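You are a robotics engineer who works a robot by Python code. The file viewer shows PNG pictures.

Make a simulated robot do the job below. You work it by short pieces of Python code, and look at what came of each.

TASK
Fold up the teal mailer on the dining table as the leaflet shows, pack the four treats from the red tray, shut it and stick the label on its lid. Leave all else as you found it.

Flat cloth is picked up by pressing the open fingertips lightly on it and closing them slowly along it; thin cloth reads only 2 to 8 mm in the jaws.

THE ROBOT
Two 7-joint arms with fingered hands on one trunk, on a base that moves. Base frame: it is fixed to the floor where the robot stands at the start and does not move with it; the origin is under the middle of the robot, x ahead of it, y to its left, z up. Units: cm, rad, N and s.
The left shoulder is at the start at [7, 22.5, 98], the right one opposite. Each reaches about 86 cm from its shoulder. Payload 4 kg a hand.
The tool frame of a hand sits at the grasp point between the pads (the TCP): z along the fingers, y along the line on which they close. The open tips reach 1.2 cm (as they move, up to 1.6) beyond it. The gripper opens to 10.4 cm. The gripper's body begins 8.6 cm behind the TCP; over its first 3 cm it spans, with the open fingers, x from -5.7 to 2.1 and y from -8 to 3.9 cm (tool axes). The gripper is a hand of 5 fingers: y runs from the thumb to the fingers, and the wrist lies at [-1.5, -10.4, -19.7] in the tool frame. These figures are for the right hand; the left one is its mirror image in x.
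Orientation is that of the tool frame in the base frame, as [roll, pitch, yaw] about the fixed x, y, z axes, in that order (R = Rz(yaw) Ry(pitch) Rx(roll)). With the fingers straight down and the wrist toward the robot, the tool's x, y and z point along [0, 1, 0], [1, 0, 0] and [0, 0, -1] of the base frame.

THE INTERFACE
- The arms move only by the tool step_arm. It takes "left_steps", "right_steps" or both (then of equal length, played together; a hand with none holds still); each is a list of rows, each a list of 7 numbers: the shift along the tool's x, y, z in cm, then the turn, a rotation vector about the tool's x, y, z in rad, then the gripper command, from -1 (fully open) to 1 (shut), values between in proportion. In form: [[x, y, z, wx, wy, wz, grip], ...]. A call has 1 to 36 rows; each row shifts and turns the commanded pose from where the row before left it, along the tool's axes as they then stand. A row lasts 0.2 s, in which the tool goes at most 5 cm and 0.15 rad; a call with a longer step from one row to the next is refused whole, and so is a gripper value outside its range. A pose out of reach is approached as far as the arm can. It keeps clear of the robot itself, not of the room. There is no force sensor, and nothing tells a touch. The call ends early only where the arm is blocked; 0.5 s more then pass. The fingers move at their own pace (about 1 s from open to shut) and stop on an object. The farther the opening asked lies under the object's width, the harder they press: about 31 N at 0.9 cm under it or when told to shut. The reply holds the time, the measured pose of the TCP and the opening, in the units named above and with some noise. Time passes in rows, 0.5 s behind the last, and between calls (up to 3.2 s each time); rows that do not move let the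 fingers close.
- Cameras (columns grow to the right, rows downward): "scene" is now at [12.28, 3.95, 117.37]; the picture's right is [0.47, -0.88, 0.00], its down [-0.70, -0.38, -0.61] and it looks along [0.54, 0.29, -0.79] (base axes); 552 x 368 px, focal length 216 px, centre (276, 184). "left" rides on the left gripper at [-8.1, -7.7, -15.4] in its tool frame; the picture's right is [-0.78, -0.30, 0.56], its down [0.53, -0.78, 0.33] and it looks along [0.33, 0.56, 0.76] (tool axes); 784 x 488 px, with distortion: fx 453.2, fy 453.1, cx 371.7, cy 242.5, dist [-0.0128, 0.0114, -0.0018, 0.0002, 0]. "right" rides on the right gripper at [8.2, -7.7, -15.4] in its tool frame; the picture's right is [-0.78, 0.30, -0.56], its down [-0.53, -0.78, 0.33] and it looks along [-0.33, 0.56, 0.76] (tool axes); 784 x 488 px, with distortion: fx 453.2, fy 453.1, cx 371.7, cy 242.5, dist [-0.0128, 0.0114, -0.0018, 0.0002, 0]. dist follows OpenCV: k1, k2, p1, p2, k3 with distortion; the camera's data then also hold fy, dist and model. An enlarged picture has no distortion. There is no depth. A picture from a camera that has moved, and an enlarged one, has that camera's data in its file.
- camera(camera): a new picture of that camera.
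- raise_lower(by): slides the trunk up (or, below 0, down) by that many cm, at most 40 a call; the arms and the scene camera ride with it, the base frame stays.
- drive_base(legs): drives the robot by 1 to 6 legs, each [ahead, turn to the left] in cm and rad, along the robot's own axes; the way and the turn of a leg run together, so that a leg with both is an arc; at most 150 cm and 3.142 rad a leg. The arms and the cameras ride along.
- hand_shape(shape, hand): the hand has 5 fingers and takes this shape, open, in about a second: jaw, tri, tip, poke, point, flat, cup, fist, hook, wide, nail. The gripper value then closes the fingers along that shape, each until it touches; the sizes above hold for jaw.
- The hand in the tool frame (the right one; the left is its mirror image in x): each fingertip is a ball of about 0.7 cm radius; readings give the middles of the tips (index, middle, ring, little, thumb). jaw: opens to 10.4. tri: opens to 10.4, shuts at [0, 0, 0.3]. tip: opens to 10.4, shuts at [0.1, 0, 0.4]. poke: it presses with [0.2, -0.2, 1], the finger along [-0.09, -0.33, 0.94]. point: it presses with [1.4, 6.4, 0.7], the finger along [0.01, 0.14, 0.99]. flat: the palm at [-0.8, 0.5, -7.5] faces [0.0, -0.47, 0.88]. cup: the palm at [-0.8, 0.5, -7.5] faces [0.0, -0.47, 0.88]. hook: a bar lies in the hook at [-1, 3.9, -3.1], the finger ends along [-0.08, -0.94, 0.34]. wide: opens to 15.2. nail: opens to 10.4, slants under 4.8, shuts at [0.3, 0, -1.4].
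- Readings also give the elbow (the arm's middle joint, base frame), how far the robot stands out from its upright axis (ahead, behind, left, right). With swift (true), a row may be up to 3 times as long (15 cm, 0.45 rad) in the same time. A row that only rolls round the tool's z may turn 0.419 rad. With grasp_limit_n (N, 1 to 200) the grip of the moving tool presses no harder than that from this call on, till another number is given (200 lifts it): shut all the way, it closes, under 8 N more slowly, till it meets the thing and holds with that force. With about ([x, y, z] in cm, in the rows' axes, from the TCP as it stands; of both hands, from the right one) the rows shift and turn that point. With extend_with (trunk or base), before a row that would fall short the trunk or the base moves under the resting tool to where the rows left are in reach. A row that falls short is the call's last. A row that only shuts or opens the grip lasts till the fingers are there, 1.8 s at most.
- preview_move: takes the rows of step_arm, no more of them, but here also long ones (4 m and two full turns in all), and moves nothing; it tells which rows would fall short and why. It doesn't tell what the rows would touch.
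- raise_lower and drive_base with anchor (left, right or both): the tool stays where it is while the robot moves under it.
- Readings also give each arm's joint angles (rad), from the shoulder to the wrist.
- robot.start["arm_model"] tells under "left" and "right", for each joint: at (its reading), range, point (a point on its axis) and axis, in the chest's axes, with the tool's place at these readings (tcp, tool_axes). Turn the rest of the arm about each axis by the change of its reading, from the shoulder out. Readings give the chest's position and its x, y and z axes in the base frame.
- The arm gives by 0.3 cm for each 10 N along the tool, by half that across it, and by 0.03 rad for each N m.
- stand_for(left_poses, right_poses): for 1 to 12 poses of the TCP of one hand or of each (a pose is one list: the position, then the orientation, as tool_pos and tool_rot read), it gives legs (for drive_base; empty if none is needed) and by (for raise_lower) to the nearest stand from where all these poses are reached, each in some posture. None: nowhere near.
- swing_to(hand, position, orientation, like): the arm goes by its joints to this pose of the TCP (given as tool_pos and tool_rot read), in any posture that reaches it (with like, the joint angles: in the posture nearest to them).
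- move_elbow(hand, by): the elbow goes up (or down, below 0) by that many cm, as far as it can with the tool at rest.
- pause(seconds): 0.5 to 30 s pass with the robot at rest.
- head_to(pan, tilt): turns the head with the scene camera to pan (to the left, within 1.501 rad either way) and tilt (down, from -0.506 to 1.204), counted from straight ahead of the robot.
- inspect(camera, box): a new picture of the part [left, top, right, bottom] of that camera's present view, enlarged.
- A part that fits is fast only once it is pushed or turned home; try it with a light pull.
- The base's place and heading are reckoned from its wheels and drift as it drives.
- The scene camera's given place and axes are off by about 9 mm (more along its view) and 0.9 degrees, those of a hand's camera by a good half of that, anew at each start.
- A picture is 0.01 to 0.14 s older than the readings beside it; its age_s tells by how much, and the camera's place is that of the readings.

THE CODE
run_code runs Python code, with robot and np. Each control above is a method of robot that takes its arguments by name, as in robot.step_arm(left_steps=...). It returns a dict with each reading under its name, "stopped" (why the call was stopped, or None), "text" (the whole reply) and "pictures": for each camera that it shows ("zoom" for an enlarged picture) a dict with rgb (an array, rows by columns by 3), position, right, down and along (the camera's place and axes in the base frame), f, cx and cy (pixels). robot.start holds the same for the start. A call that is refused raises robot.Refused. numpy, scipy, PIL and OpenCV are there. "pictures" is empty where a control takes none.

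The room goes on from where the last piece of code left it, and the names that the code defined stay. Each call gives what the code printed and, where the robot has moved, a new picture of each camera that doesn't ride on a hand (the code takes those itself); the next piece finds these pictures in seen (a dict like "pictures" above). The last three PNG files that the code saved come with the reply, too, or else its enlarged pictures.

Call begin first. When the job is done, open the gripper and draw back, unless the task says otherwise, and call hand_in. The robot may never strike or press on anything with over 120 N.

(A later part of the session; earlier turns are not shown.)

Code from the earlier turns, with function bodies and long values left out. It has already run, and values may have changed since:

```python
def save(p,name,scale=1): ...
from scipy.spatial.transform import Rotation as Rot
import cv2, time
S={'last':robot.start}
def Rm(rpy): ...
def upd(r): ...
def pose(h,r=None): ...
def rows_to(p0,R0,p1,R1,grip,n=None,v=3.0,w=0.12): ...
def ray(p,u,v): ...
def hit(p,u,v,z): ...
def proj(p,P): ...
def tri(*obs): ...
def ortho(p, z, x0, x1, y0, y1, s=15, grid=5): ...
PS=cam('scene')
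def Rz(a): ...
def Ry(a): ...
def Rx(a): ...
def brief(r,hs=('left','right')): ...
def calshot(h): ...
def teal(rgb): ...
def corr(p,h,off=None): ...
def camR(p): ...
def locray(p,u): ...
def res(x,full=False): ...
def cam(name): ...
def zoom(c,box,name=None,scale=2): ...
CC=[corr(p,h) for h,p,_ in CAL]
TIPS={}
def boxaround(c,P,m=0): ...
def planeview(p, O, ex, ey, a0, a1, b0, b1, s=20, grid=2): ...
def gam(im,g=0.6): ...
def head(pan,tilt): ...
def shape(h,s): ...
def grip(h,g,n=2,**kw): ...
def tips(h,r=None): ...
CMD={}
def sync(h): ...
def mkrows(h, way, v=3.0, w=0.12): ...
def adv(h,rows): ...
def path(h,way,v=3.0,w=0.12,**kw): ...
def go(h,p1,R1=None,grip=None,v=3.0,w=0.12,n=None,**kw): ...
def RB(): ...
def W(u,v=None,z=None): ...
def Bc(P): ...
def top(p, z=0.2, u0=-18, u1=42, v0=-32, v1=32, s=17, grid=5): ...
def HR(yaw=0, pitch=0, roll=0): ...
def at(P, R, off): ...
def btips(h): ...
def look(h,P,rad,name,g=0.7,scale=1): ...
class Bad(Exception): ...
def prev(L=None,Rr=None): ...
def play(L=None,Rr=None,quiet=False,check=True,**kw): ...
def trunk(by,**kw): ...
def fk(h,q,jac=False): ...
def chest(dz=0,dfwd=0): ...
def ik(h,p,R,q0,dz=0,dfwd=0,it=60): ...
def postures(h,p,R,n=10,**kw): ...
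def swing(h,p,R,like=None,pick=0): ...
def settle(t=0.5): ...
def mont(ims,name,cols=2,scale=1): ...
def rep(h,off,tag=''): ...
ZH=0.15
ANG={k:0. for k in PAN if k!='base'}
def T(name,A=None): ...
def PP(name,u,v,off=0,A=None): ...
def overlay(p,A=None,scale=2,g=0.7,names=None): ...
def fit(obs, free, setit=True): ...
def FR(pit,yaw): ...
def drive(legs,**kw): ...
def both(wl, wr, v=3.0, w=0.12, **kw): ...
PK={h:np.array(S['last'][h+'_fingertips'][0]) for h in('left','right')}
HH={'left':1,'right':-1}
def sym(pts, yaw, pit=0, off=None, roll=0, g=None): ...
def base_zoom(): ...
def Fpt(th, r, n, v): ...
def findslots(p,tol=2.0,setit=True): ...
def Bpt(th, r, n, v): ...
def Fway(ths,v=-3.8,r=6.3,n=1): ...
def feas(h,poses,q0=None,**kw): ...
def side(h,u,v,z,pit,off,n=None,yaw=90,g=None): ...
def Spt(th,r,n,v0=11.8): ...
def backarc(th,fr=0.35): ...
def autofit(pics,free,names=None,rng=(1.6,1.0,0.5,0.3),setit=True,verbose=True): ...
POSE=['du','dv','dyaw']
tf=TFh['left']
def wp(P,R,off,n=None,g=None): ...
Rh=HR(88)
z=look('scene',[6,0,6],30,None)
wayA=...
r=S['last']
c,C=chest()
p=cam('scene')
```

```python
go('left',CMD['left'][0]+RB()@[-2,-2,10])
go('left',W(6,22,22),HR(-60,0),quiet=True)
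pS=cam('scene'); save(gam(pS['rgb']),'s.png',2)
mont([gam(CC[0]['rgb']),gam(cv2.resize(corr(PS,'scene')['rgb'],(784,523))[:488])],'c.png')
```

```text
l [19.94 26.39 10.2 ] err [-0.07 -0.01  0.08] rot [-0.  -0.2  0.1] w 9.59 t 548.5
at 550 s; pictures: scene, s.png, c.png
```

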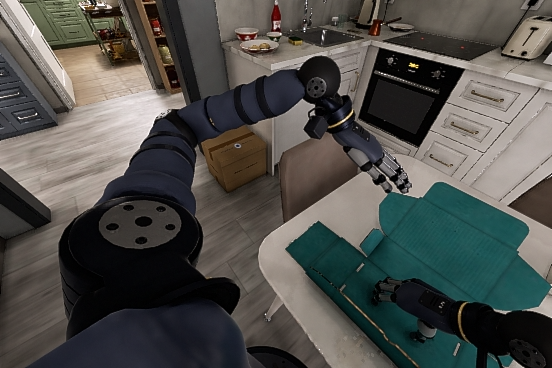

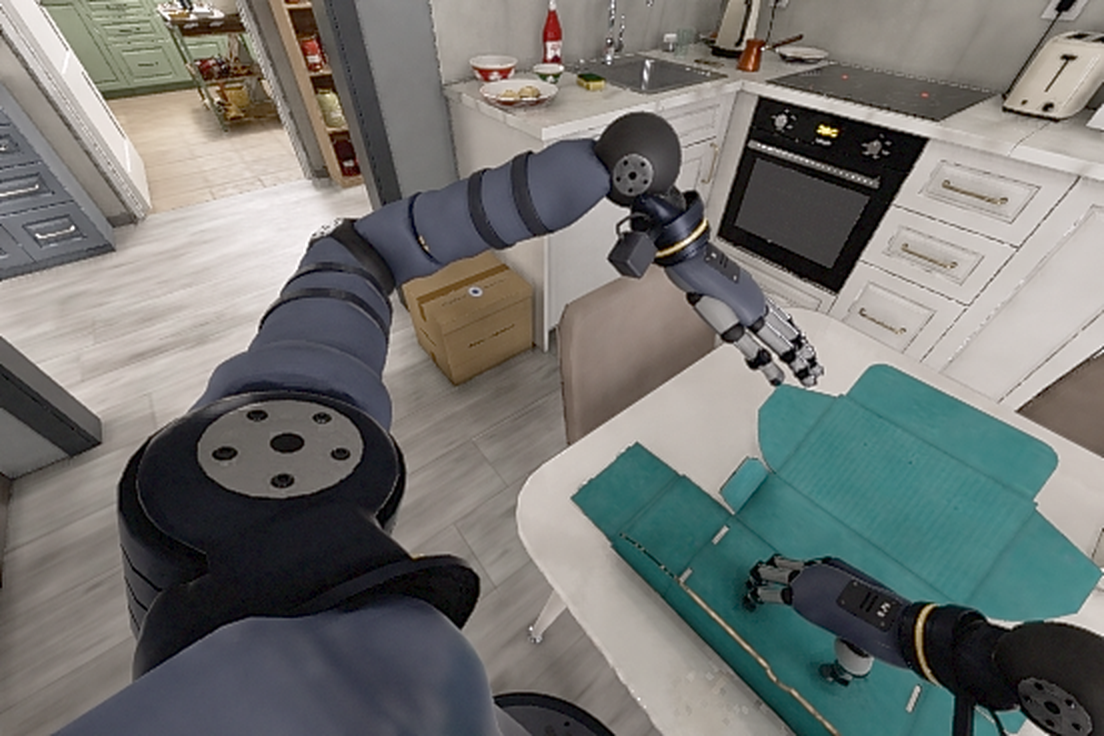

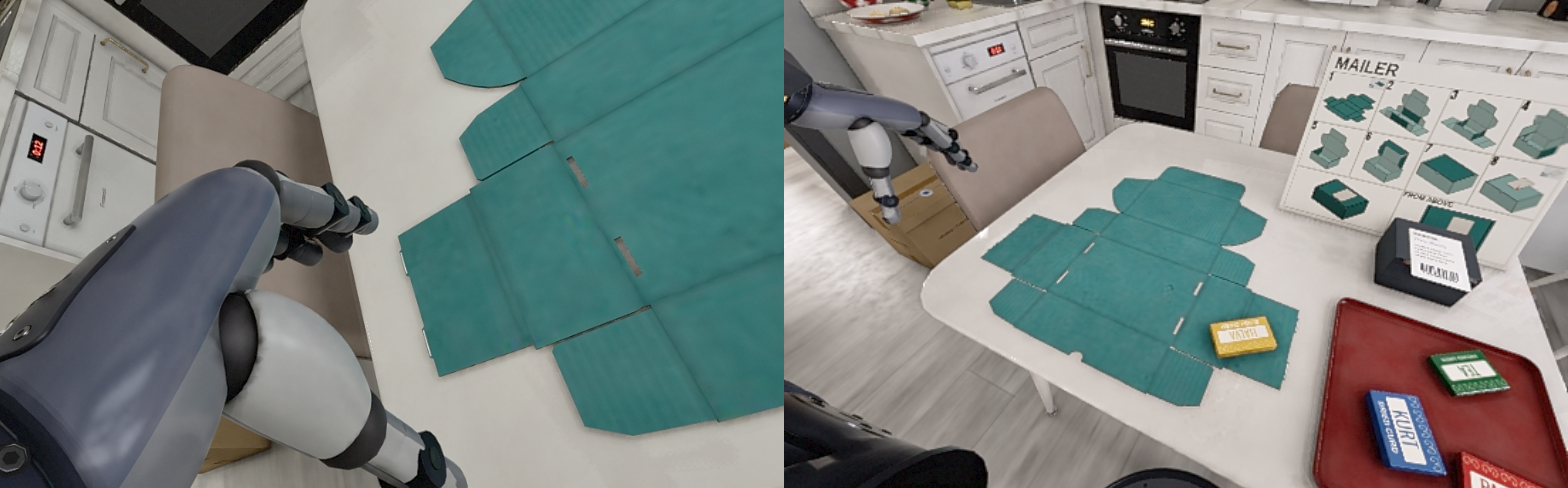

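```python
PSc=corr(PS,'scene')
X,e=tri((CC[0],170,70),(PSc,258/1.42,87/1.42),(pS,703/2,246/2)); print(X,Bc(X),e)
for z_ in (85,87,89,91):
    print(z_,Bc(hit(pS,572/2,303/2,z_)),Bc(hit(pS,640/2,273/2,z_)),Bc(hit(CC[0],156,190,z_)),Bc(hit(CC[0],162,95,z_)))
```

```text
[83.92 63.68 88.55] [42.24 43.13 13.55] [0.6387876802038415, 0.07954868335278203, 0.58340869158624]
85 [14.66 50.62 10.  ] [30.71 48.85 10.  ] [29.91 50.95 10.  ] [47.69 49.26 10.  ]
87 [12.74 48.75 12.  ] [28.09 47.06 12.  ] [26.46 48.02 12.  ] [42.83 46.46 12.  ]
89 [10.83 46.89 14.  ] [25.46 45.27 14.  ] [23.01 45.08 14.  ] [37.98 43.66 14.  ]
91 [ 8.91 45.02 16.  ] [22.84 43.49 16.  ] [19.56 42.15 16.  ] [33.12 40.86 16.  ]
at 550 s; pictures: none, as the robot has not moved
```

```python
head(-0.75,0.75); pR=cam('scene'); save(gam(pR['rgb']),'s.png',2); head(0,1.0)
```

```text
at 554 s; pictures: scene, s.png
```

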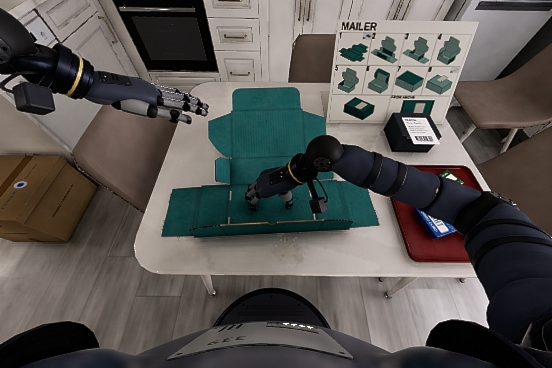

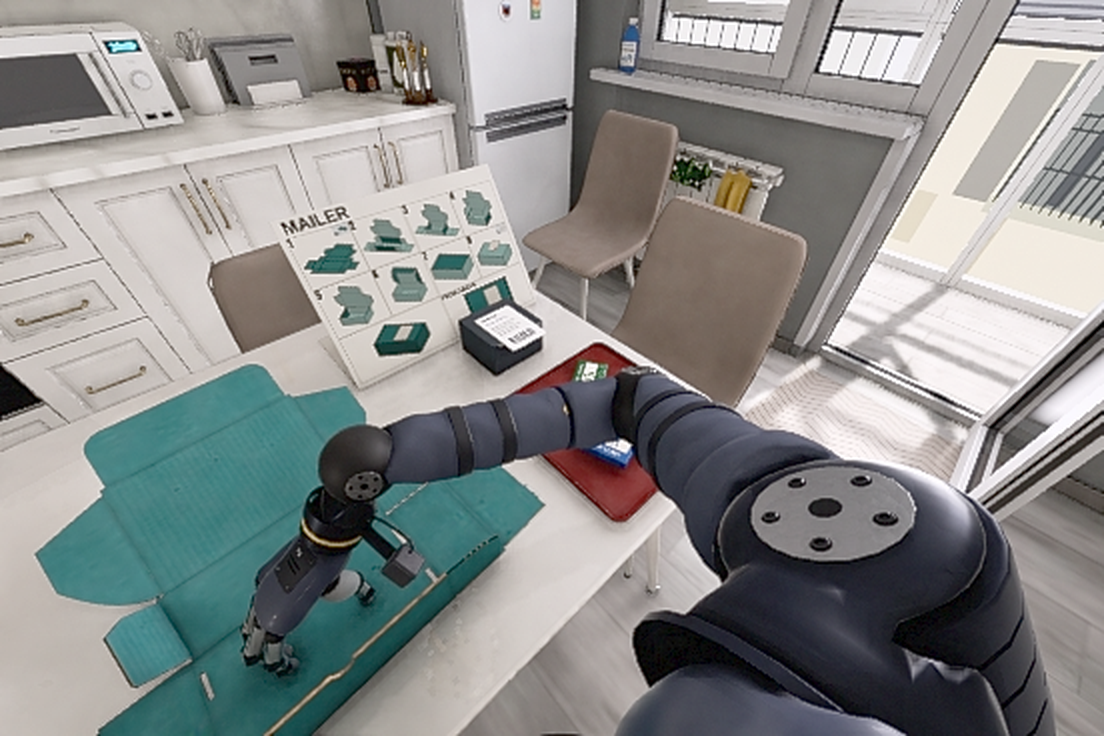

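```python
print(hit(pR,680/2,197/2,88.5),hit(pR,805/2,240/2,88.5))
print('leaflet',hit(pR,360/2,388/2,75),hit(pR,538/2,300/2,75),'disp',hit(pR,495/2,375/2,75),hit(pR,463/2,348/2,75),hit(pR,543/2,347/2,75))
OBST={'chairL':([47,62.5,60],[90,75,89.5]),'chairR':([15,-85,60],[65,-62,89.5]),'disp':([53,-33,75],[68,-18.5,84]),'leaflet':([68.5,-44,75],[90,-0.5,108]),'tray':([20,-41,75],[51.5,-11,78.3]),'table':([19,-45,70],[105,55,75])}
BODY=[((x,y,z),1.6) for x in(-3.3,-1.5,0.3) for y,z in((2.8,-8),(1,-9.2),(-1.5,-10.4),(-4,-11.6))]+[((1,-2.8,-9),1.5),((-1.5,-6.3,-14.3),4.2),((-1.5,-10.4,-19.7),4.8),((8.8,-8.7,-16.7),3.0),((4.5,-7.5,-15.5),1.5)]
BP=np.array([b[0] for b in BODY]);BRad=np.array([b[1] for b in BODY])
def spheres(h,p,R,elbow=None):
    P=p+(BP*[-HH[h],1,1])@R.T; r=BRad
    if elbow is not None:
        w=P[-3]; P=np.vstack([P]+[w+(elbow-w)*t for t in(.2,.4,.6,.8,1)]); r=np.r_[r,[4.5,4.8,5,5.5,6]]
    return P,r
def clearance(d):
    res={}; tr={}
    for h in('left','right'):
        p,R=CMD[h]; q=np.array(S['last'][h+'_joint angles']); tr[h]=[]
        n=max(len(v) for v in d.values())
        for i in range(n):
            if h in d:
                r=d[h][i]; p=p+R@np.array(r[:3]); R=R@Rot.from_rotvec(r[3:6]).as_matrix()
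            if i==0 or h in d: q2,e,m,el=ik(h,p,R,q,it=5); q=q2
            tr[h].append(spheres(h,p,R,W(el)))
            if h in d:
                P,rad=tr[h][-1]
                for k,(lo,hi) in OBST.items():
                    dd=np.linalg.norm(np.maximum(0,np.maximum(np.array(lo)-P,P-np.array(hi))),axis=1)-rad
                    if dd.min()<res.get(h[0]+'-'+k,(99,))[0]: res[h[0]+'-'+k]=(round(float(dd.min()),1),i,int(dd.argmin()))
    for i,((P,r),(Q,s)) in enumerate(zip(tr['left'],tr['right'])):
        dd=np.linalg.norm(P[:,None]-Q[None],axis=2)-r[:,None]-s[None]
        if dd.min()<res.get('hands',(99,))[0]: res['hands']=(round(float(dd.min()),1),i,np.unravel_index(dd.argmin(),dd.shape))
    return res
_play=play
def play(L=None,Rr=None,margin=1.0,**kw):
    d={k:v for k,v in (('left',L),('right',Rr)) if v}
    n=max(len(v) for v in d.values())
    for h in d: d[h]=d[h]+[[0,0,0,0,0,0,d[h][-1][6]]]*(n-len(d[h]))
    c=clearance(d); bad={k:v for k,v in c.items() if v[0]<margin+(1.5 if 'chair' in k else 0)}
    if bad: raise Bad('clearance %s'%bad)
    return _play(L=L,Rr=Rr,**kw)
wayA=[wp([15,22,12],HR(-45,0),tf),wp([16,21.5,6],HR(-45,3),tf),wp([18,17,4.6],HR(-50,10),tf),wp([20,12,3.8],HR(-65,18),tf),wp([20.5,7.5,3.6],HR(-80,21),tf)]
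print(clearance({'left':mkrows('left',wayA)}))
for w in wayA: print(Bc(w[0]+(TIPS['flat',-1]*[-1,1,1])@w[1].T)[:4].ravel(), Bc(spheres('left',w[0],w[1])[0][-2]))
```

```text
[ 61.68 -87.89  88.5 ] [ 29.55 -84.97  88.5 ]
leaflet [73.91 -1.13 75.  ] [ 69.97 -43.62  75.  ] disp [ 58.55 -19.96  75.  ] [ 69.11 -20.93  75.  ] [ 57.55 -32.04  75.  ]
{'l-chairL': (-1.1, 14, 18), 'l-disp': (49.7, 18, 8), 'l-leaflet': (31.9, 18, 8), 'l-tray': (44.2, 18, 8), 'l-table': (3.1, 18, 12), 'l-chairR': (93.2, 18, 8), 'hands': (19.1, 17, (np.int64(15), np.int64(0)))}
[19.94 21.18  9.83 22.21 22.18  9.32 23.22 24.21  9.7  23.12 27.6  10.91] [ 1.57 28.82 24.05]
[21.01 20.6   4.05 23.3  21.58  3.58 24.3  23.63  3.93 24.16 27.06  5.  ] [ 2.14 28.76 17.28]
[23.05 15.51  3.17 25.44 16.25  2.82 26.6  18.23  3.07 26.68 21.75  3.84] [ 4.01 26.4  13.98]
[24.56  9.11  2.99 27.08  9.17  2.79 28.7  10.81  2.93 29.65 14.26  3.31] [ 8.44 25.74 10.84]
[24.16  3.5   3.03 26.61  2.89  2.88 28.6   4.06  2.98 30.41  7.16  3.22] [12.83 24.11  9.72]
at 554 s; pictures: none, as the robot has not moved
```

```python
OBST.pop('chairL'); OBST.update(chairL1=([50,65,60],[62,75,89.5]),chairL2=([62,63.5,60],[75,75,89.5]),chairL3=([75,62,60],[90,75,89.5]),chairR=([20,-95,60],[68,-78,89.5]))
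wayA=[wp([15,21,13],HR(-45,-3),tf),wp([16,21,6],HR(-42,0),tf),wp([18,16,4.8],HR(-48,8),tf),wp([20,11,4],HR(-62,16),tf),wp([20.5,7.5,3.6],HR(-75,20),tf)]
print({k:v for k,v in clearance({'left':mkrows('left',wayA)}).items() if v[0]<10})
path('left',wayA[:2],v=2.5); print(Bc(S['last']['left_elbow']))
path('left',wayA[2:],v=2); print(btips('left'),Bc(S['last']['left_elbow']))
```

```text
{'l-table': (3.3, 16, 12), 'l-chairL1': (3.6, 14, 18), 'l-chairL2': (7.7, 14, 14)}
l [14.56 28.07  1.49] err [-0.03  0.24  0.14] rot [ 0.  -0.1  0.2] w 9.59 t 557.1
[-18.28  52.74  23.34]
l [23.66 11.93 -2.71] err [ 0.12 -0.21 -0.02] rot [ 0.2  0.1 -0.2] w 9.59 t 559.8
[[24.63  3.64  2.81]
 [27.13  3.2   2.79]
 [28.94  4.67  2.86]
 [30.38  7.75  2.84]
 [20.7   7.25  3.59]] [-7.78 38.45 16.08]
at 560 s; pictures: scene
```

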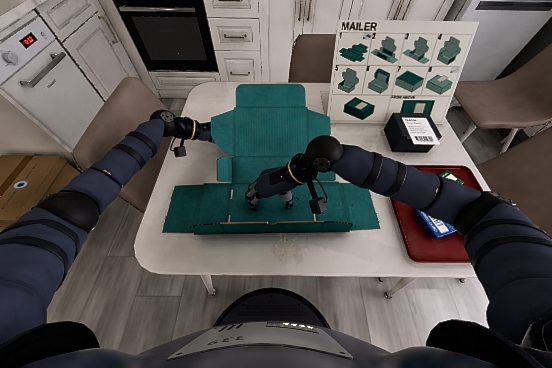

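```python
Rf=HR(-88,20)
way=[wp(Bpt(30,13,0.87,7.5),HR(-82,21),tf,2),wp(Bpt(40,12,0.87,7.5),Rf,tf,2),wp(Bpt(50,9.5,0.87,7.5),Rf,tf,2),wp(Bpt(60,7,0.87,7.5),Rf,tf,2)]+[wp(Bpt(t,6.4,0.87,7.5),Rf,tf,1) for t in (68,76,84,90,95)]
path('left',way); print(btips('left')[4])
z=look('scene',[4,0,10],30,None); ANG.update(B=92,lid=0)
autofit(z,POSE,['iL','iR','oL','oR']); autofit(z,['B'],['lid','dL','dR','tuck','eBR'],rng=(3,1.5,.7,.3)); a=overlay(z,scale=1.5)
path('left',[wp(Bpt(t,6.4,0.87,7.5),Rf,tf,1) for t in (85,75,65)]+[wp(Bpt(52,7.5,0.87,7.5),Rf,tf,1),wp(Bpt(40,9,0.87,7.5),Rf,tf,2)]); settle(1)
z=look('scene',[6,0,8],30,None); ANG.update(B=55)
autofit(z,['B'],['lid','dL','dR','tuck','eBR'],rng=(4,2,1,.5,.3)); mont([a,overlay(z,scale=1.5)],'z.png')
```

```text
l [12.16 11.42  0.26] err [ 0.1   0.09 -0.05] rot [-0.   0.2  0.4] w 9.59 t 562.9
[8.37 7.48 6.61]
{'du': -1.23, 'dv': -0.1, 'dyaw': 2.98} n 75 med 0.049
{'B': 81.96} n 82 med 0.088
l [19.36 11.06 -1.01] err [-0.04 -0.06  0.01] rot [-0.1  0.1 -0. ] w 9.59 t 564.6
{'B': 38.99} n 80 med 0.074
at 566 s; pictures: scene, z.png
```

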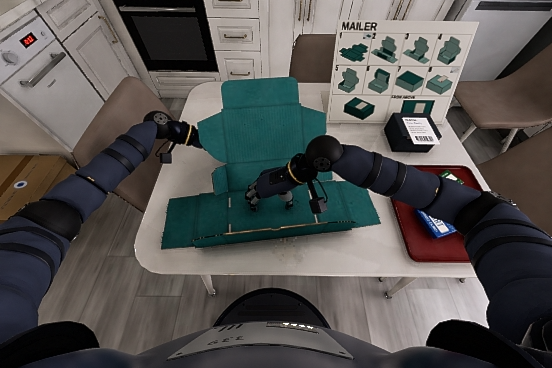

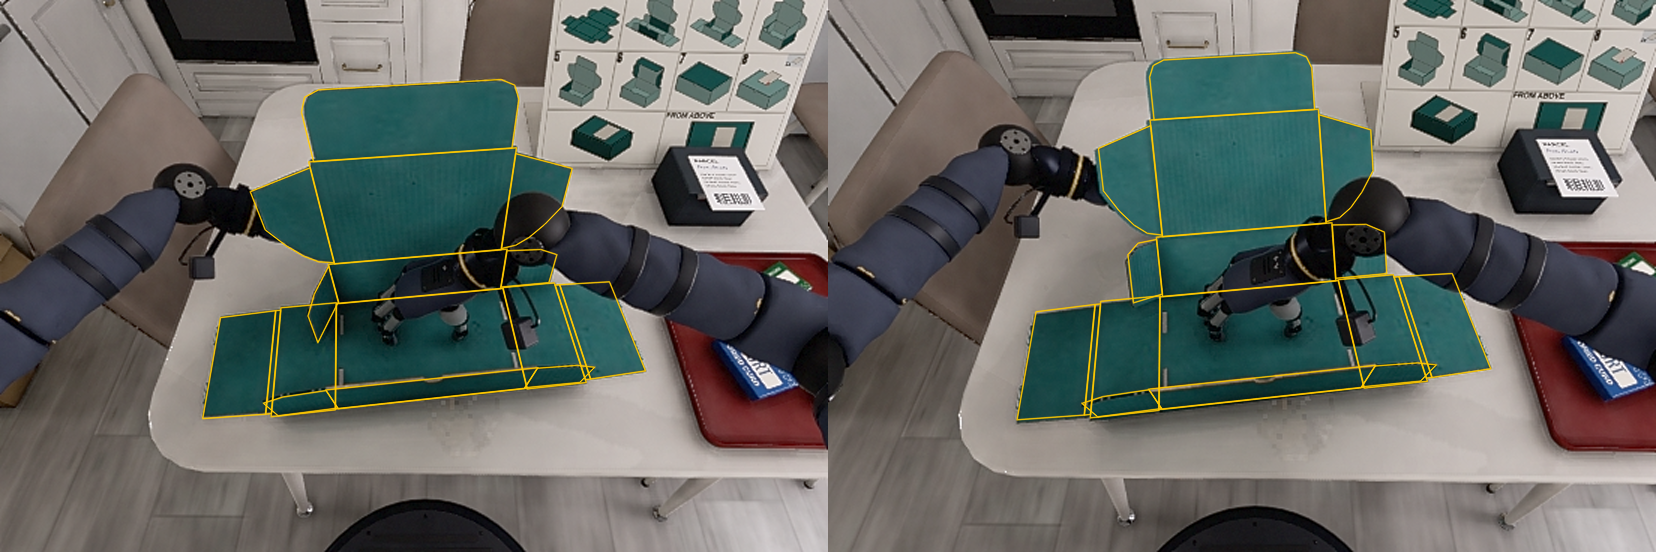

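```python
path('left',[wp([20,9,4.5],HR(-72,18),tf),wp([19.5,13,5.5],HR(-58,10),tf),wp([17.5,21.5,8],HR(-42,0),tf),wp([12,23,14],HR(-45,0),tf)],v=2.5,quiet=True)
shape('left','poke')
z=look('scene',[6,0,8],30,None)
autofit(z,POSE,['iL','iR','oL','oR']); autofit(z,['B'],['lid','dL','dR','tuck','eBR']); autofit(z,['eBL'],['eBL'])
def onp(name,ang,u,v,off,**ov):
    return PP(name,u,v,off,dict(ANG,**{name:ang},**ov))
pk=PK['left']; Rq=RB()@Ry(-28)@RB().T@HR(-70)
e0=ANG['eBL']
way=[wp(onp('eBL',e0+25,12.4,21,0.87),Rq,pk),wp(onp('eBL',e0+20,12.4,17.4,0.87),Rq,pk,3)]+[wp(onp('eBL',a,12.4,17.4,0.87),Rq,pk,1) for a in (e0+5,55,42,30,18,8,0,-6,-10,-12)]
path('left',way); z1=look('scene',[10,12,3],12,None)
path('left',[wp(onp('eBL',30,12.4,17.4,0.87),Rq,pk,2),wp([6,21,13],Rq,pk)],quiet=True)
z2=look('scene',[10,12,3],12,None); ANG['eBL']=10; autofit(z2,['eBL'],['eBL']); mont([gam(z1['rgb']),overlay(z2,scale=1)],'z.png',2,1.5)
```

```text
{'du': -0.23, 'dv': 0.05, 'dyaw': 0.76} n 78 med 0.048
{'B': 39.68} n 90 med 0.062
{'eBL': 70.03} n 13 med 0.032
l [11.58 17.64  3.14] err [ 0.03  0.01 -0.02] rot [-0.2  0.3  0. ] w 0.02 t 574.5
{'eBL': -2.56} n 17 med 0.052
at 576 s; pictures: scene, z.png
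```

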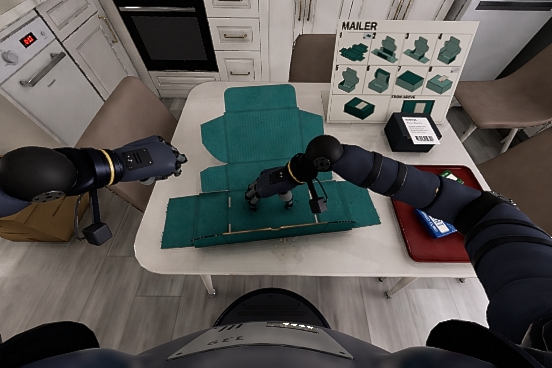

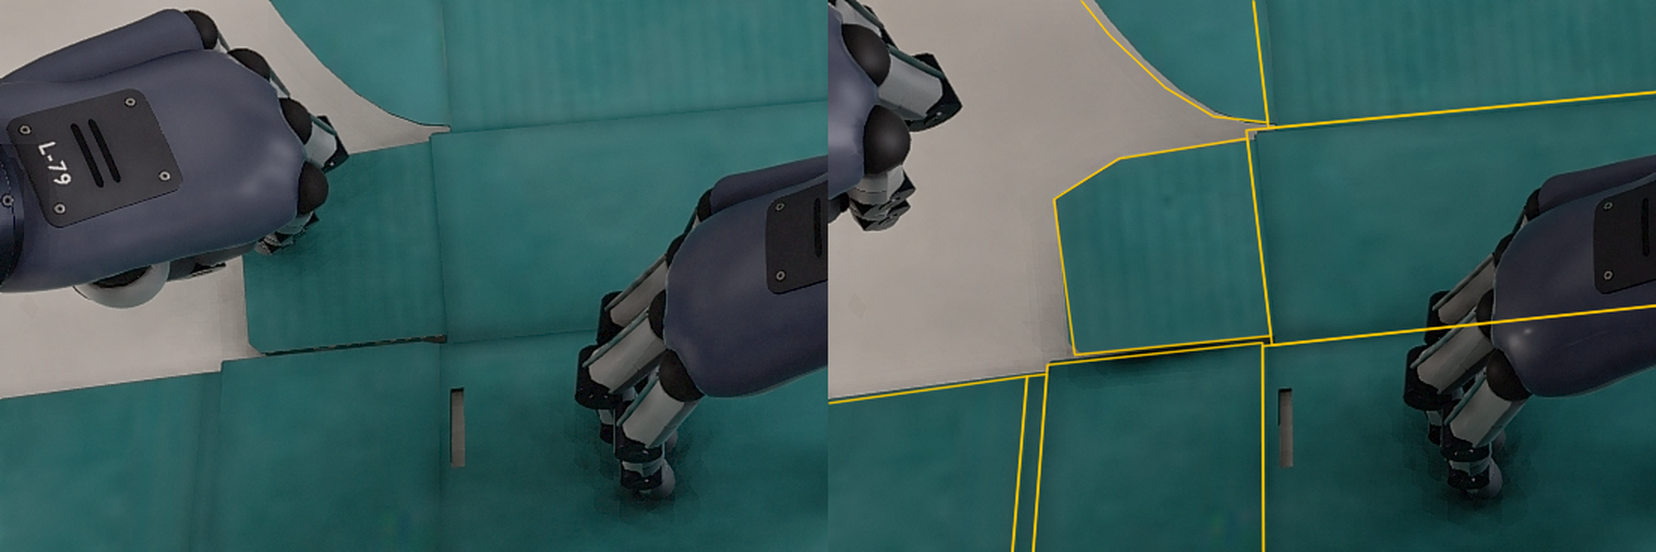

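```python
go('left',W(4,27,9),HR(-75,22),quiet=True)
pl=cam('left'); 
for e in (0,15,30):
    print(e,proj(pl,W(np.array([onp('eBL',e,13.85,19,0),onp('eBL',e,8.1,19,0)]))).ravel())
save(overlay(pl,dict(ANG,eBL=0),scale=1.3),'l.png')
```

```text
0 [346.65 301.87 429.3  312.29]
15 [346.45 282.22 432.35 292.7 ]
30 [347.65 256.95 435.81 267.22]
at 578 s; pictures: scene, l.png
```

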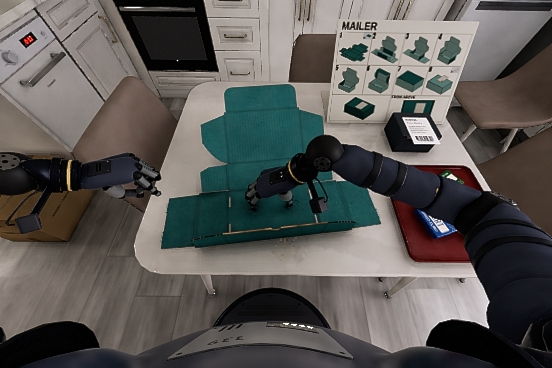

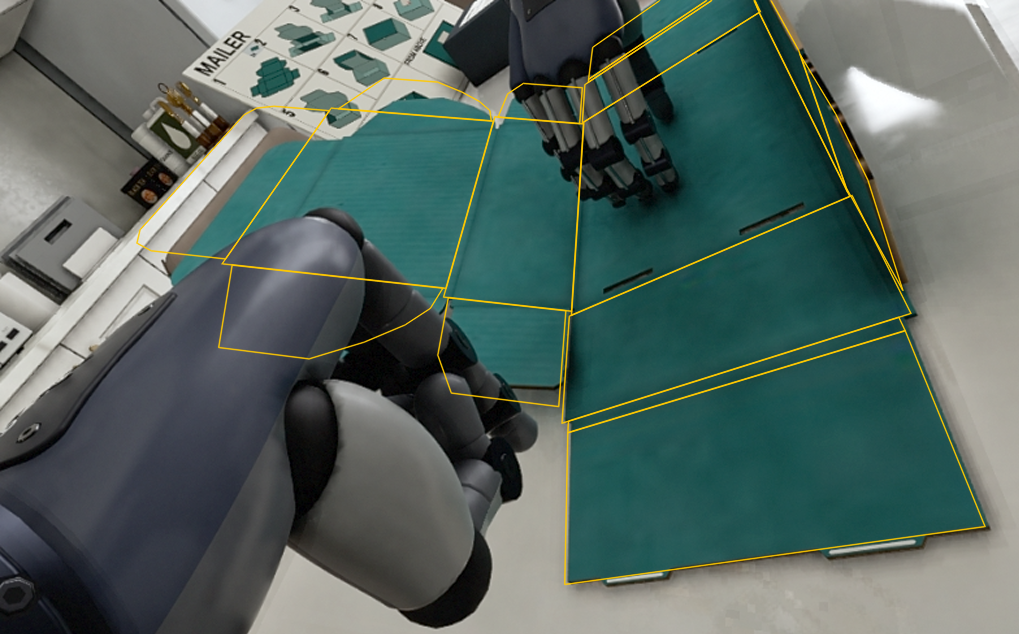

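```python
ANG['eBL']=11
z=look('scene',[6,0,8],30,None)
ANG['lid']=-8
autofit([z,pl],['B','lid','tuck'],['B','lid','dL','dR','tuck','eBR'],rng=(3,2,1,.5,.3))
mont([overlay(pl,scale=1),cv2.resize(overlay(z,scale=1.5),(784,522))[:488]],'l.png')
```

```text
{'B': 36.85, 'lid': -8.84, 'tuck': -717.6} n 141 med 0.09
at 578 s; pictures: l.png
```

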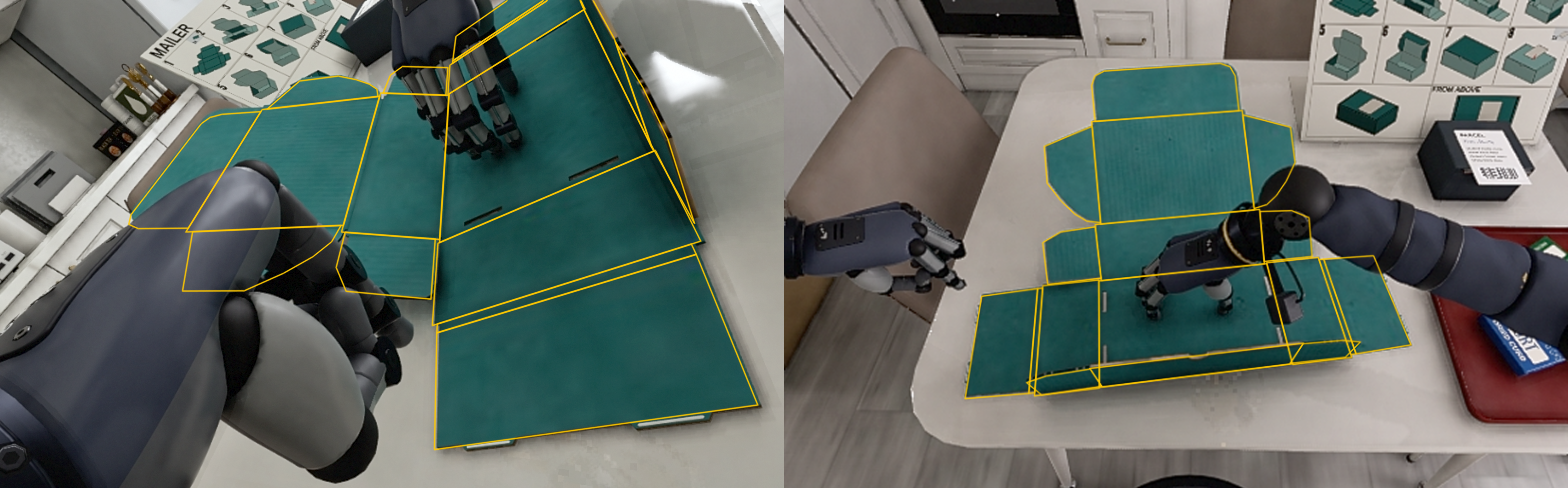

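```python
ANG['tuck']=0
go('left',W(6,24,14),HR(-55,0),quiet=True); shape('left','flat')
wayA=[wp([15,21.5,13],HR(-45,-3),tf),wp([16,21.5,6.5],HR(-42,0),tf),wp([18,16,5],HR(-48,8),tf),wp([19.5,11,4.5],HR(-62,16),tf),wp([19,6.3,4.6],HR(-78,20),tf)]
path('left',wayA,v=2.5,quiet=True)
Rf=HR(-88,20)
path('left',[wp(Bpt(33,10,0.87,6.3),HR(-85,20),tf,2),wp(Bpt(42,7.5,0.87,6.3),Rf,tf,2),wp(Bpt(48,6,0.87,6.3),Rf,tf,2)]); print(btips('left')[4])
path('right',[(CMD['right'][0]+[0,0,3],None),(W(-1,-3,12),None),(W(-3,-10,14),HR(80,5))],quiet=True)
shape('right','flat')
LT=np.array([-5.57,7.4,-3.56]); Rg=HR(73,22)
wayR=[wp([-6,3,14],HR(78,15),LT),wp([-10.5,6.3,11],Rg,LT),wp([-10.3,6.3,6],Rg,LT)]
feas('right',[w[:2] for w in wayR]+[wp(Fpt(137,5.8,0.87,6.3),Rg,LT)[:2]])
z=look('scene',[4,0,8],30,None); autofit(z,POSE,['iL','iR','oL','oR']); ANG['B']=48; save(overlay(z),'z.png')
```

```text
l [16.46 10.08 -2.32] err [ 0.05 -0.05 -0.06] rot [0.1 0.1 0.3] w 0.02 t 585.9
[12.75  6.13  4.09]
   r [ 0.64  0.97 -1.06  2.51  1.13 -0.89 -0.1 ] err 3.9 margin 0.0 elbow [-24.85 -45.82  19.07]
   r [ 0.29  0.89 -1.15  2.51  0.58 -0.78  0.04] err 8.0 margin 0.0 elbow [-30.31 -43.46  13.63]
   r [ 0.21  0.89 -1.19  2.48  0.56 -0.64 -0.07] err 0.0 margin 0.04 elbow [-31.96 -43.07  12.93]
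   r [ 0.38  0.83 -1.18  2.31  0.8  -0.61 -0.18] err 0.0 margin 0.2 elbow [-27.73 -42.22  12.84]
{'du': -0.62, 'dv': -0.32, 'dyaw': 0.91} n 81 med 0.061
at 589 s; pictures: scene, z.png
```

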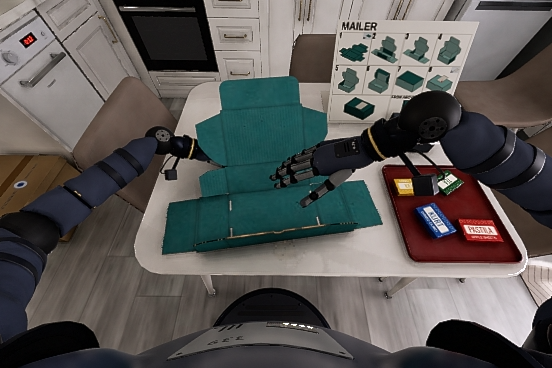

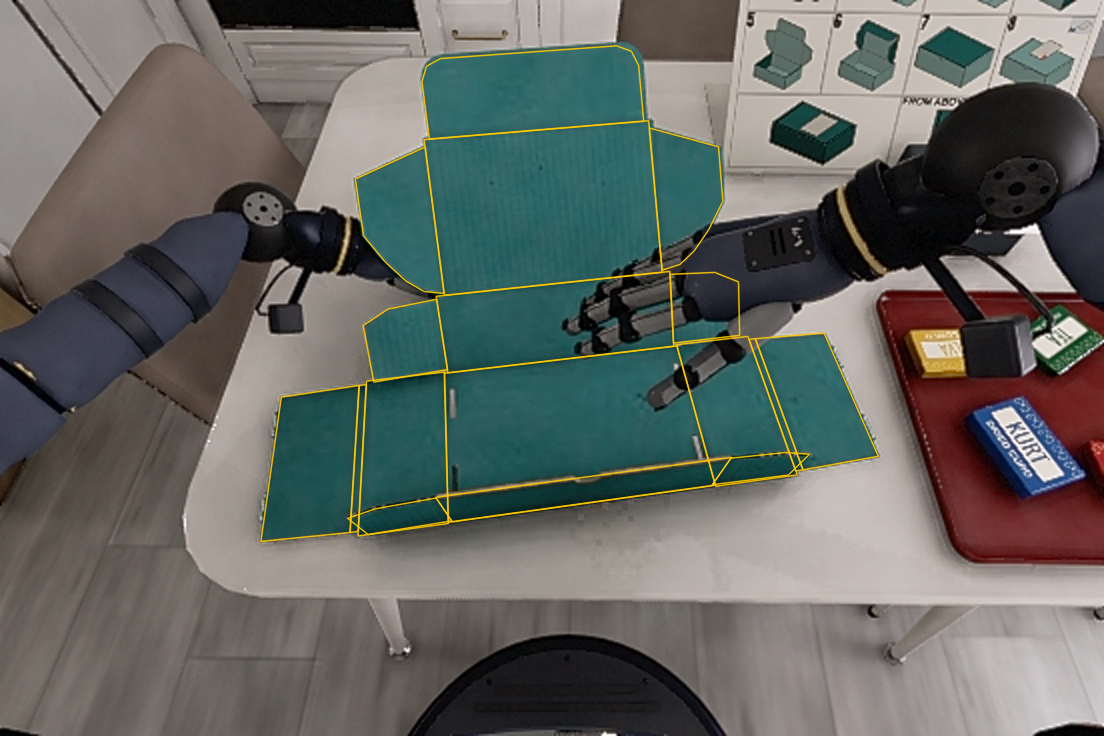

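```python
drive([[-5,0]],anchor='left'); print(btips('left')[4])
z=look('scene',[4,0,8],30,None); autofit(z,POSE,['iL','iR','oL','oR'])
Rg=HR(75,22)
wayR=[wp([-8,4,12],HR(88,18),LT),wp([-11.5,6.3,11],HR(88,22),LT),wp([-11.3,6.3,6.2],HR(86,22),LT),wp([-9.8,6.3,5.8],Rg,LT)]
feas('right',[w[:2] for w in wayR])
path('right',wayR,v=2); print(btips('right'))
save(overlay(cam('right'),scale=1.2),'r.png')
```

```text
[-4.09, 24.74, -0.072] None
[13.57  6.37  4.1 ]
{'du': -0.24, 'dv': -0.32, 'dyaw': 0.63} n 76 med 0.06
   r [ 0.57  0.94 -0.96  2.34  1.54 -0.92 -0.66] err 0.0 margin 0.18 elbow [-30.42 -43.08  17.82]
   r [ 0.46  0.94 -1.01  2.4   1.42 -0.81 -0.65] err 0.0 margin 0.11 elbow [-32.28 -42.64  16.37]
   r [ 0.36  0.92 -1.06  2.31  1.36 -0.72 -0.74] err 0.0 margin 0.2 elbow [-33.88 -41.98  14.98]
   r [ 0.32  0.91 -1.11  2.36  0.97 -0.62 -0.36] err 0.0 margin 0.15 elbow [-34.68 -41.62  14.34]
r [-16.63   2.38  -0.26] err [-0.02 -0.02  0.01] rot [-0.1  0.1 -0.1] w 0.0 t 594.3
[[-15.78  10.34   5.64]
 [-13.18  10.94   5.51]
 [-11.32   9.43   5.6 ]
 [ -9.9    6.19   5.51]
 [-19.66   6.89   6.24]]
at 594 s; pictures: scene, r.png
```

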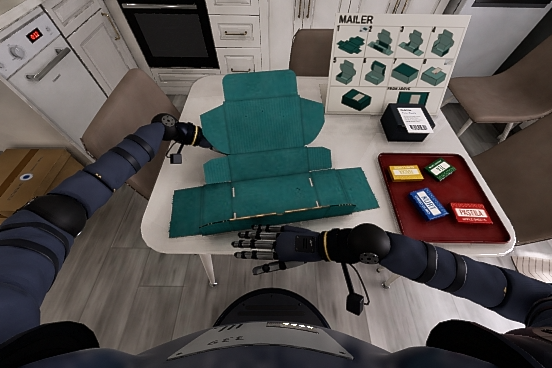

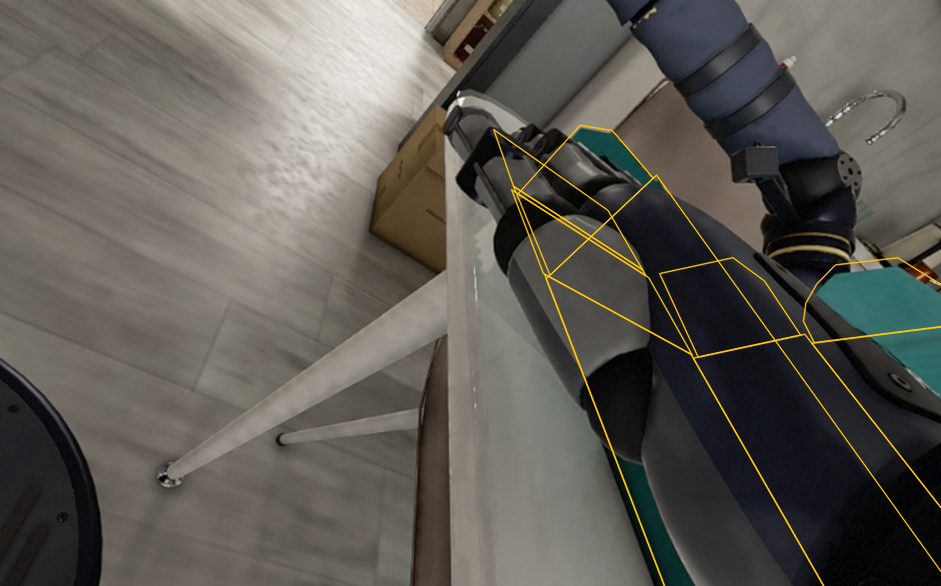

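```python
Rf=HR(-88,20); Rg=HR(75,22)
def squeeze(sched,n=2,r=5.8):
    return both([wp(Bpt(b,r,0.87,6.3),Rf,tf,n) for b,f in sched],[wp(Fpt(f,r,0.87,6.3),Rg,LT,n) for b,f in sched])
squeeze([(44,85),(50,95),(60,105),(70,115),(80,124),(90,131)])
print(btips('left')[4],btips('right')[3])
z=look('scene',[2,0,8],30,None); ANG.update(B=90,lid=0,F=130); autofit(z,POSE,['iL','iR','oL','oR'],setit=False); save(overlay(z),'z.png')
```

```text
l [12.81 10.17 -0.33] err [0.19 0.04 0.01] rot [0.  0.3 0.3] w 0.02 t 597.1
r [-11.36   2.4   -0.77] err [-0.05 -0.    0.2 ] rot [ 0.1 -0.6  0.1] w 0.0 t 597.1
[8.87 6.33 6.03] [-4.6   6.42  6.05]
{'du': -1.35, 'dv': -0.46, 'dyaw': 1.63} n 82 med 0.031
at 597 s; pictures: scene, z.png
```

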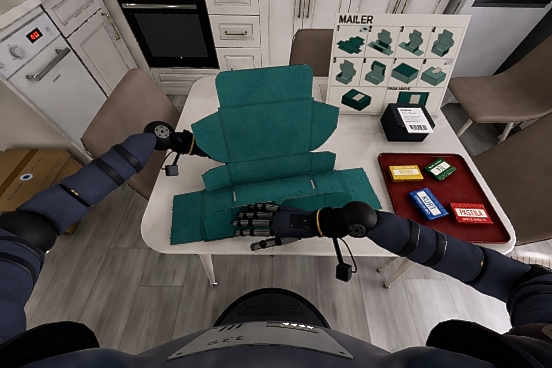

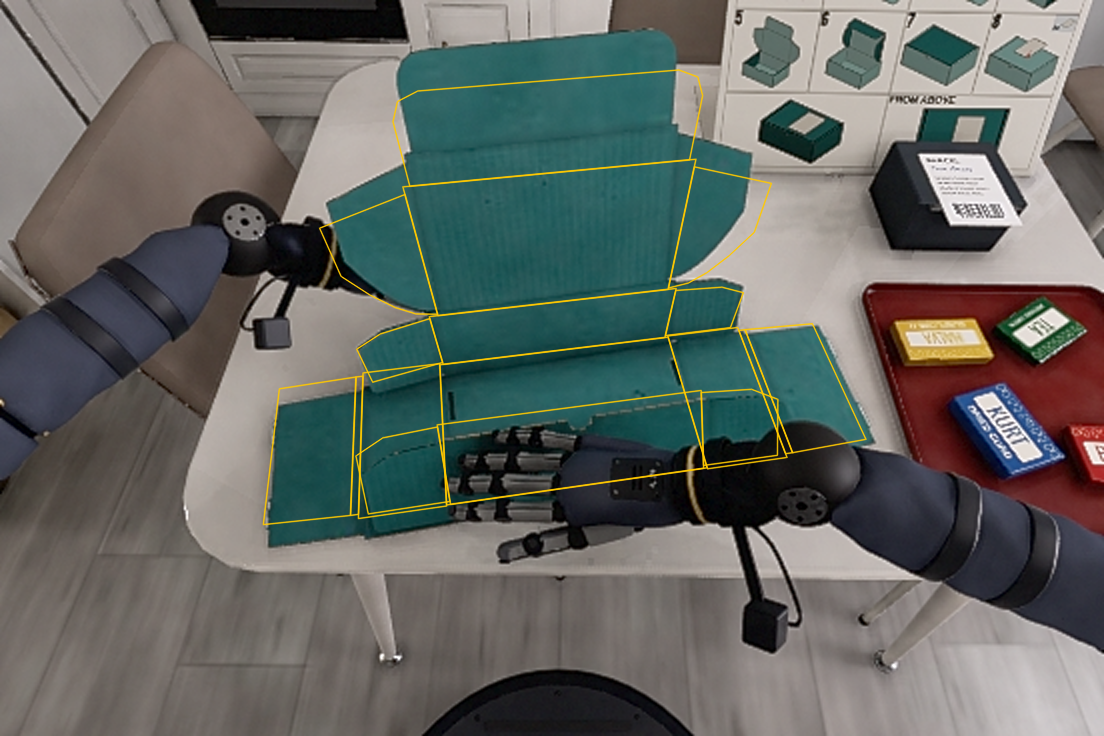

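```python
def wallang():
    t=btips('left')[4]; d=np.array([t[0]-7.75,t[2]-ZH]); rb=np.sqrt(d@d-0.87**2); b=np.degrees(np.arctan2(d[1],d[0])+np.arctan2(0.87,rb))
    t=btips('right')[3]; d=np.array([-7.65-t[0],t[2]-ZH]); rf=np.sqrt(d@d-0.87**2); f=np.degrees(np.arctan2(d[1],d[0])+np.arctan2(0.87,rf))
    return b,rb,f,rf
def track():
    z=look('scene',[0,0,6],31,None); autofit(z,POSE,['iL','iR','oL','oR'],rng=(2,1.2,.6,.3)); print('back %.0f r %.1f front %.0f r %.1f'%wallang()); return z
def sq2(b,f,n=3):
    dR=btips('right')[3]-Bc(CMD['right'][0]+CMD['right'][1]@LT); dR[1]=0
    both([wp(Bpt(b,5.6,0.87,6.3),HR(-88,20),tf,n)],[wp(np.array(Fpt(f,5.4,0.87,6.3))-dR,HR(75,22),LT,n)],quiet=True); print('defl',dR)
z=track()
for b,f in [(76,130),(88,134),(100,135)]:
    sq2(b,f); z=track()
ANG.update(B=wallang()[0],F=wallang()[2]); save(overlay(z),'z.png')
```

```text
{'du': -1.34, 'dv': -0.45, 'dyaw': 1.64} n 82 med 0.031
back 74 r 6.4 front 135 r 7.4
defl [-0.09  0.    0.95]
{'du': -0.7, 'dv': -0.2, 'dyaw': -0.44} n 87 med 0.055
back 68 r 6.0 front 139 r 5.4
defl [-0.04  0.    0.52]
{'du': -0.55, 'dv': -0.3, 'dyaw': -1.1} n 82 med 0.035
back 72 r 6.3 front 137 r 5.1
defl [-0.45  0.    0.16]
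{'du': -0.32, 'dv': -0.29, 'dyaw': -0.85} n 85 med 0.051
back 85 r 6.1 front 138 r 5.5
at 601 s; pictures: scene, z.png
```

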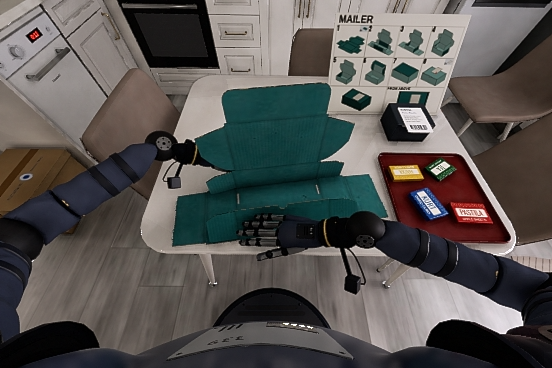

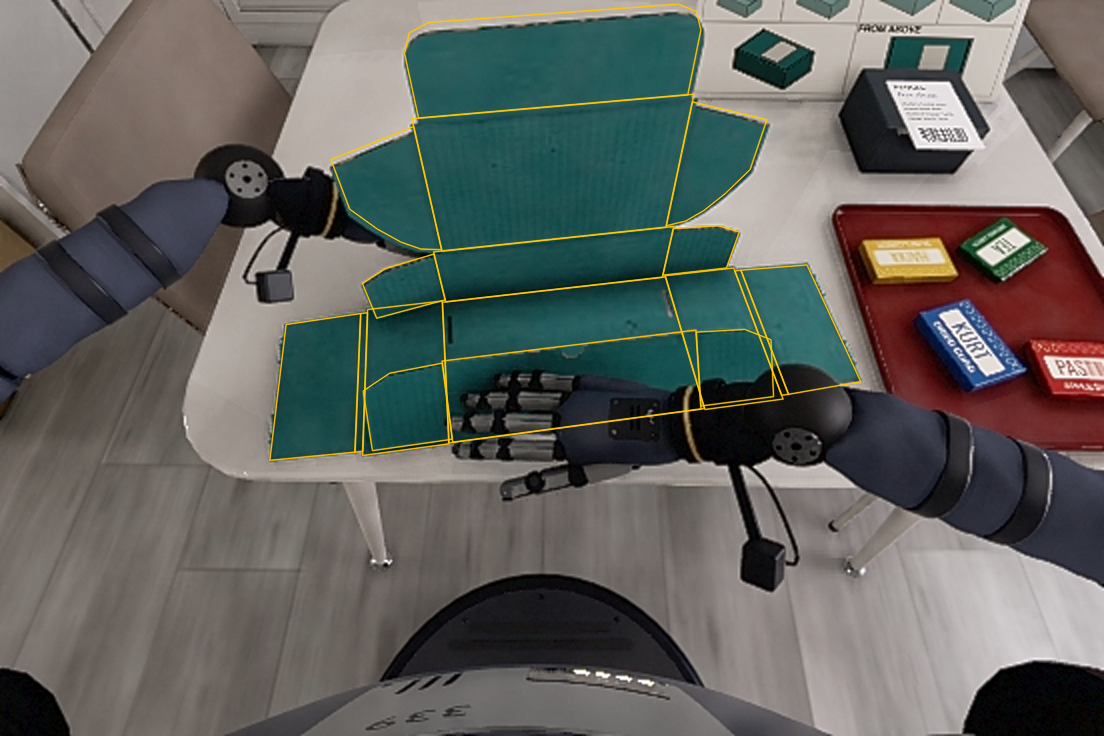

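```python
go('right',CMD['right'][0]+RB()@[0.6,0,-0.1],n=2,quiet=True); z=track()
for b in (102,116):
    path('left',[wp(Bpt(b,5.7,0.87,6.3),HR(-88,20),tf,3)],quiet=True); z=track()
ANG.update(B=wallang()[0],F=wallang()[2]); save(overlay(z),'z.png'); save(overlay(cam('left'),scale=1),'l.png')
```

```text
{'du': 0.43, 'dv': 0.1, 'dyaw': -0.73} n 85 med 0.056
back 91 r 5.9 front 138 r 5.9
{'du': 0.04, 'dv': -0.2, 'dyaw': -0.78} n 85 med 0.06
back 97 r 5.6 front 136 r 6.1
{'du': -0.61, 'dv': -0.14, 'dyaw': -2.17} n 81 med 0.058
back 101 r 5.8 front 140 r 6.2
at 605 s; pictures: scene, z.png, l.png
```

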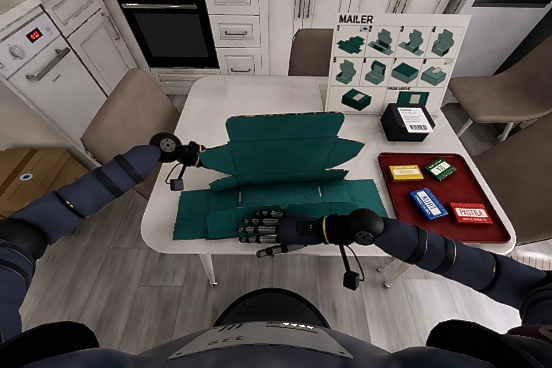

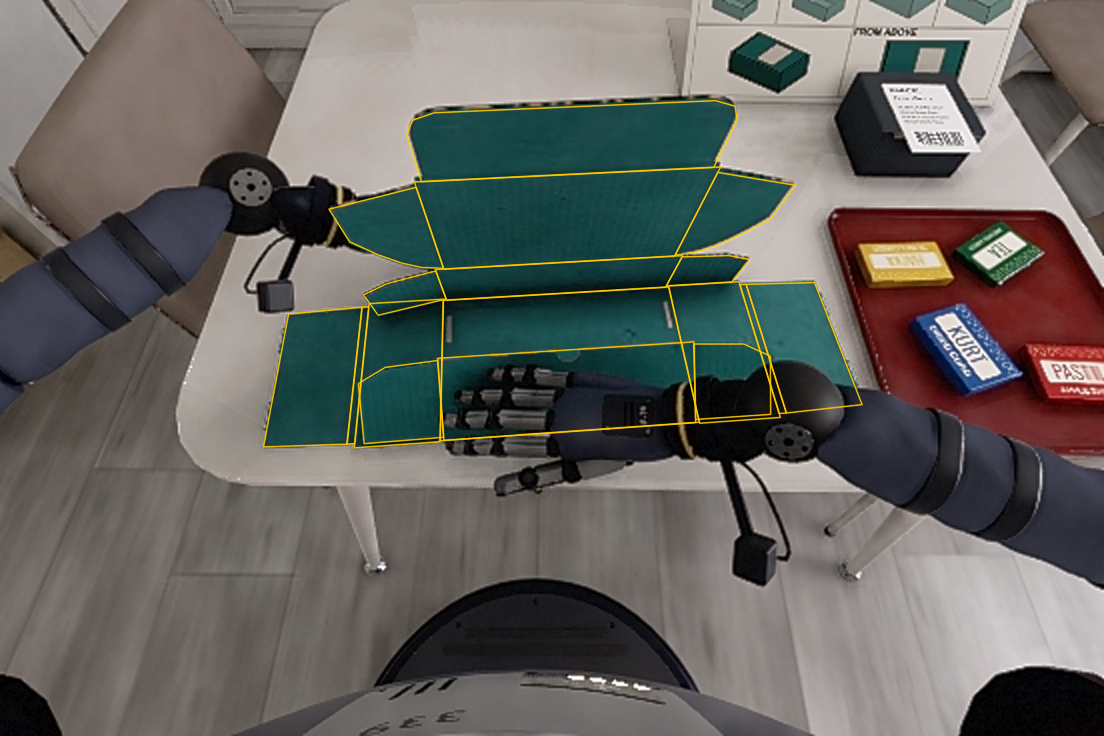

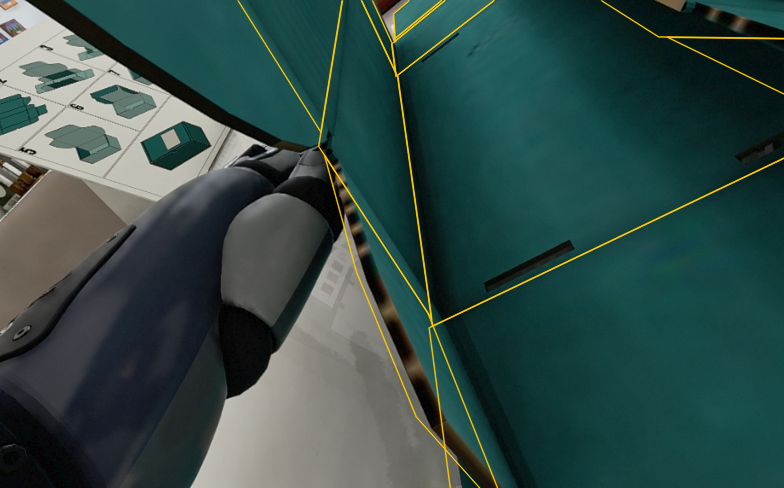

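```python
def stepB(b,v=7.2,r=5.6):
    dL=btips('left')[4]-Bc(CMD['left'][0]+CMD['left'][1]@tf); dL[1]=0
    path('left',[wp(np.array(Bpt(b,r,0.87,v))-dL,HR(-88,18),tf,3)],quiet=True); print('defl',dL,btips('right')[3]-Bc(CMD['right'][0]+CMD['right'][1]@LT)); return track()
for b in (114,126): z=stepB(b)
ANG.update(B=wallang()[0],F=wallang()[2]); mont([overlay(z,scale=1.42)[:488],overlay(cam('left'),scale=1)],'z.png')
```

```text
defl [1.07 0.   0.3 ] [-0.24  0.15  0.64]
{'du': -0.17, 'dv': 0.21, 'dyaw': 0.22} n 81 med 0.068
back 109 r 5.8 front 139 r 6.3
defl [1.24 0.   0.59] [-0.31  0.03  0.39]
{'du': -0.08, 'dv': -0.04, 'dyaw': 0.5} n 87 med 0.048
back 126 r 5.2 front 141 r 6.2
at 607 s; pictures: scene, z.png
```

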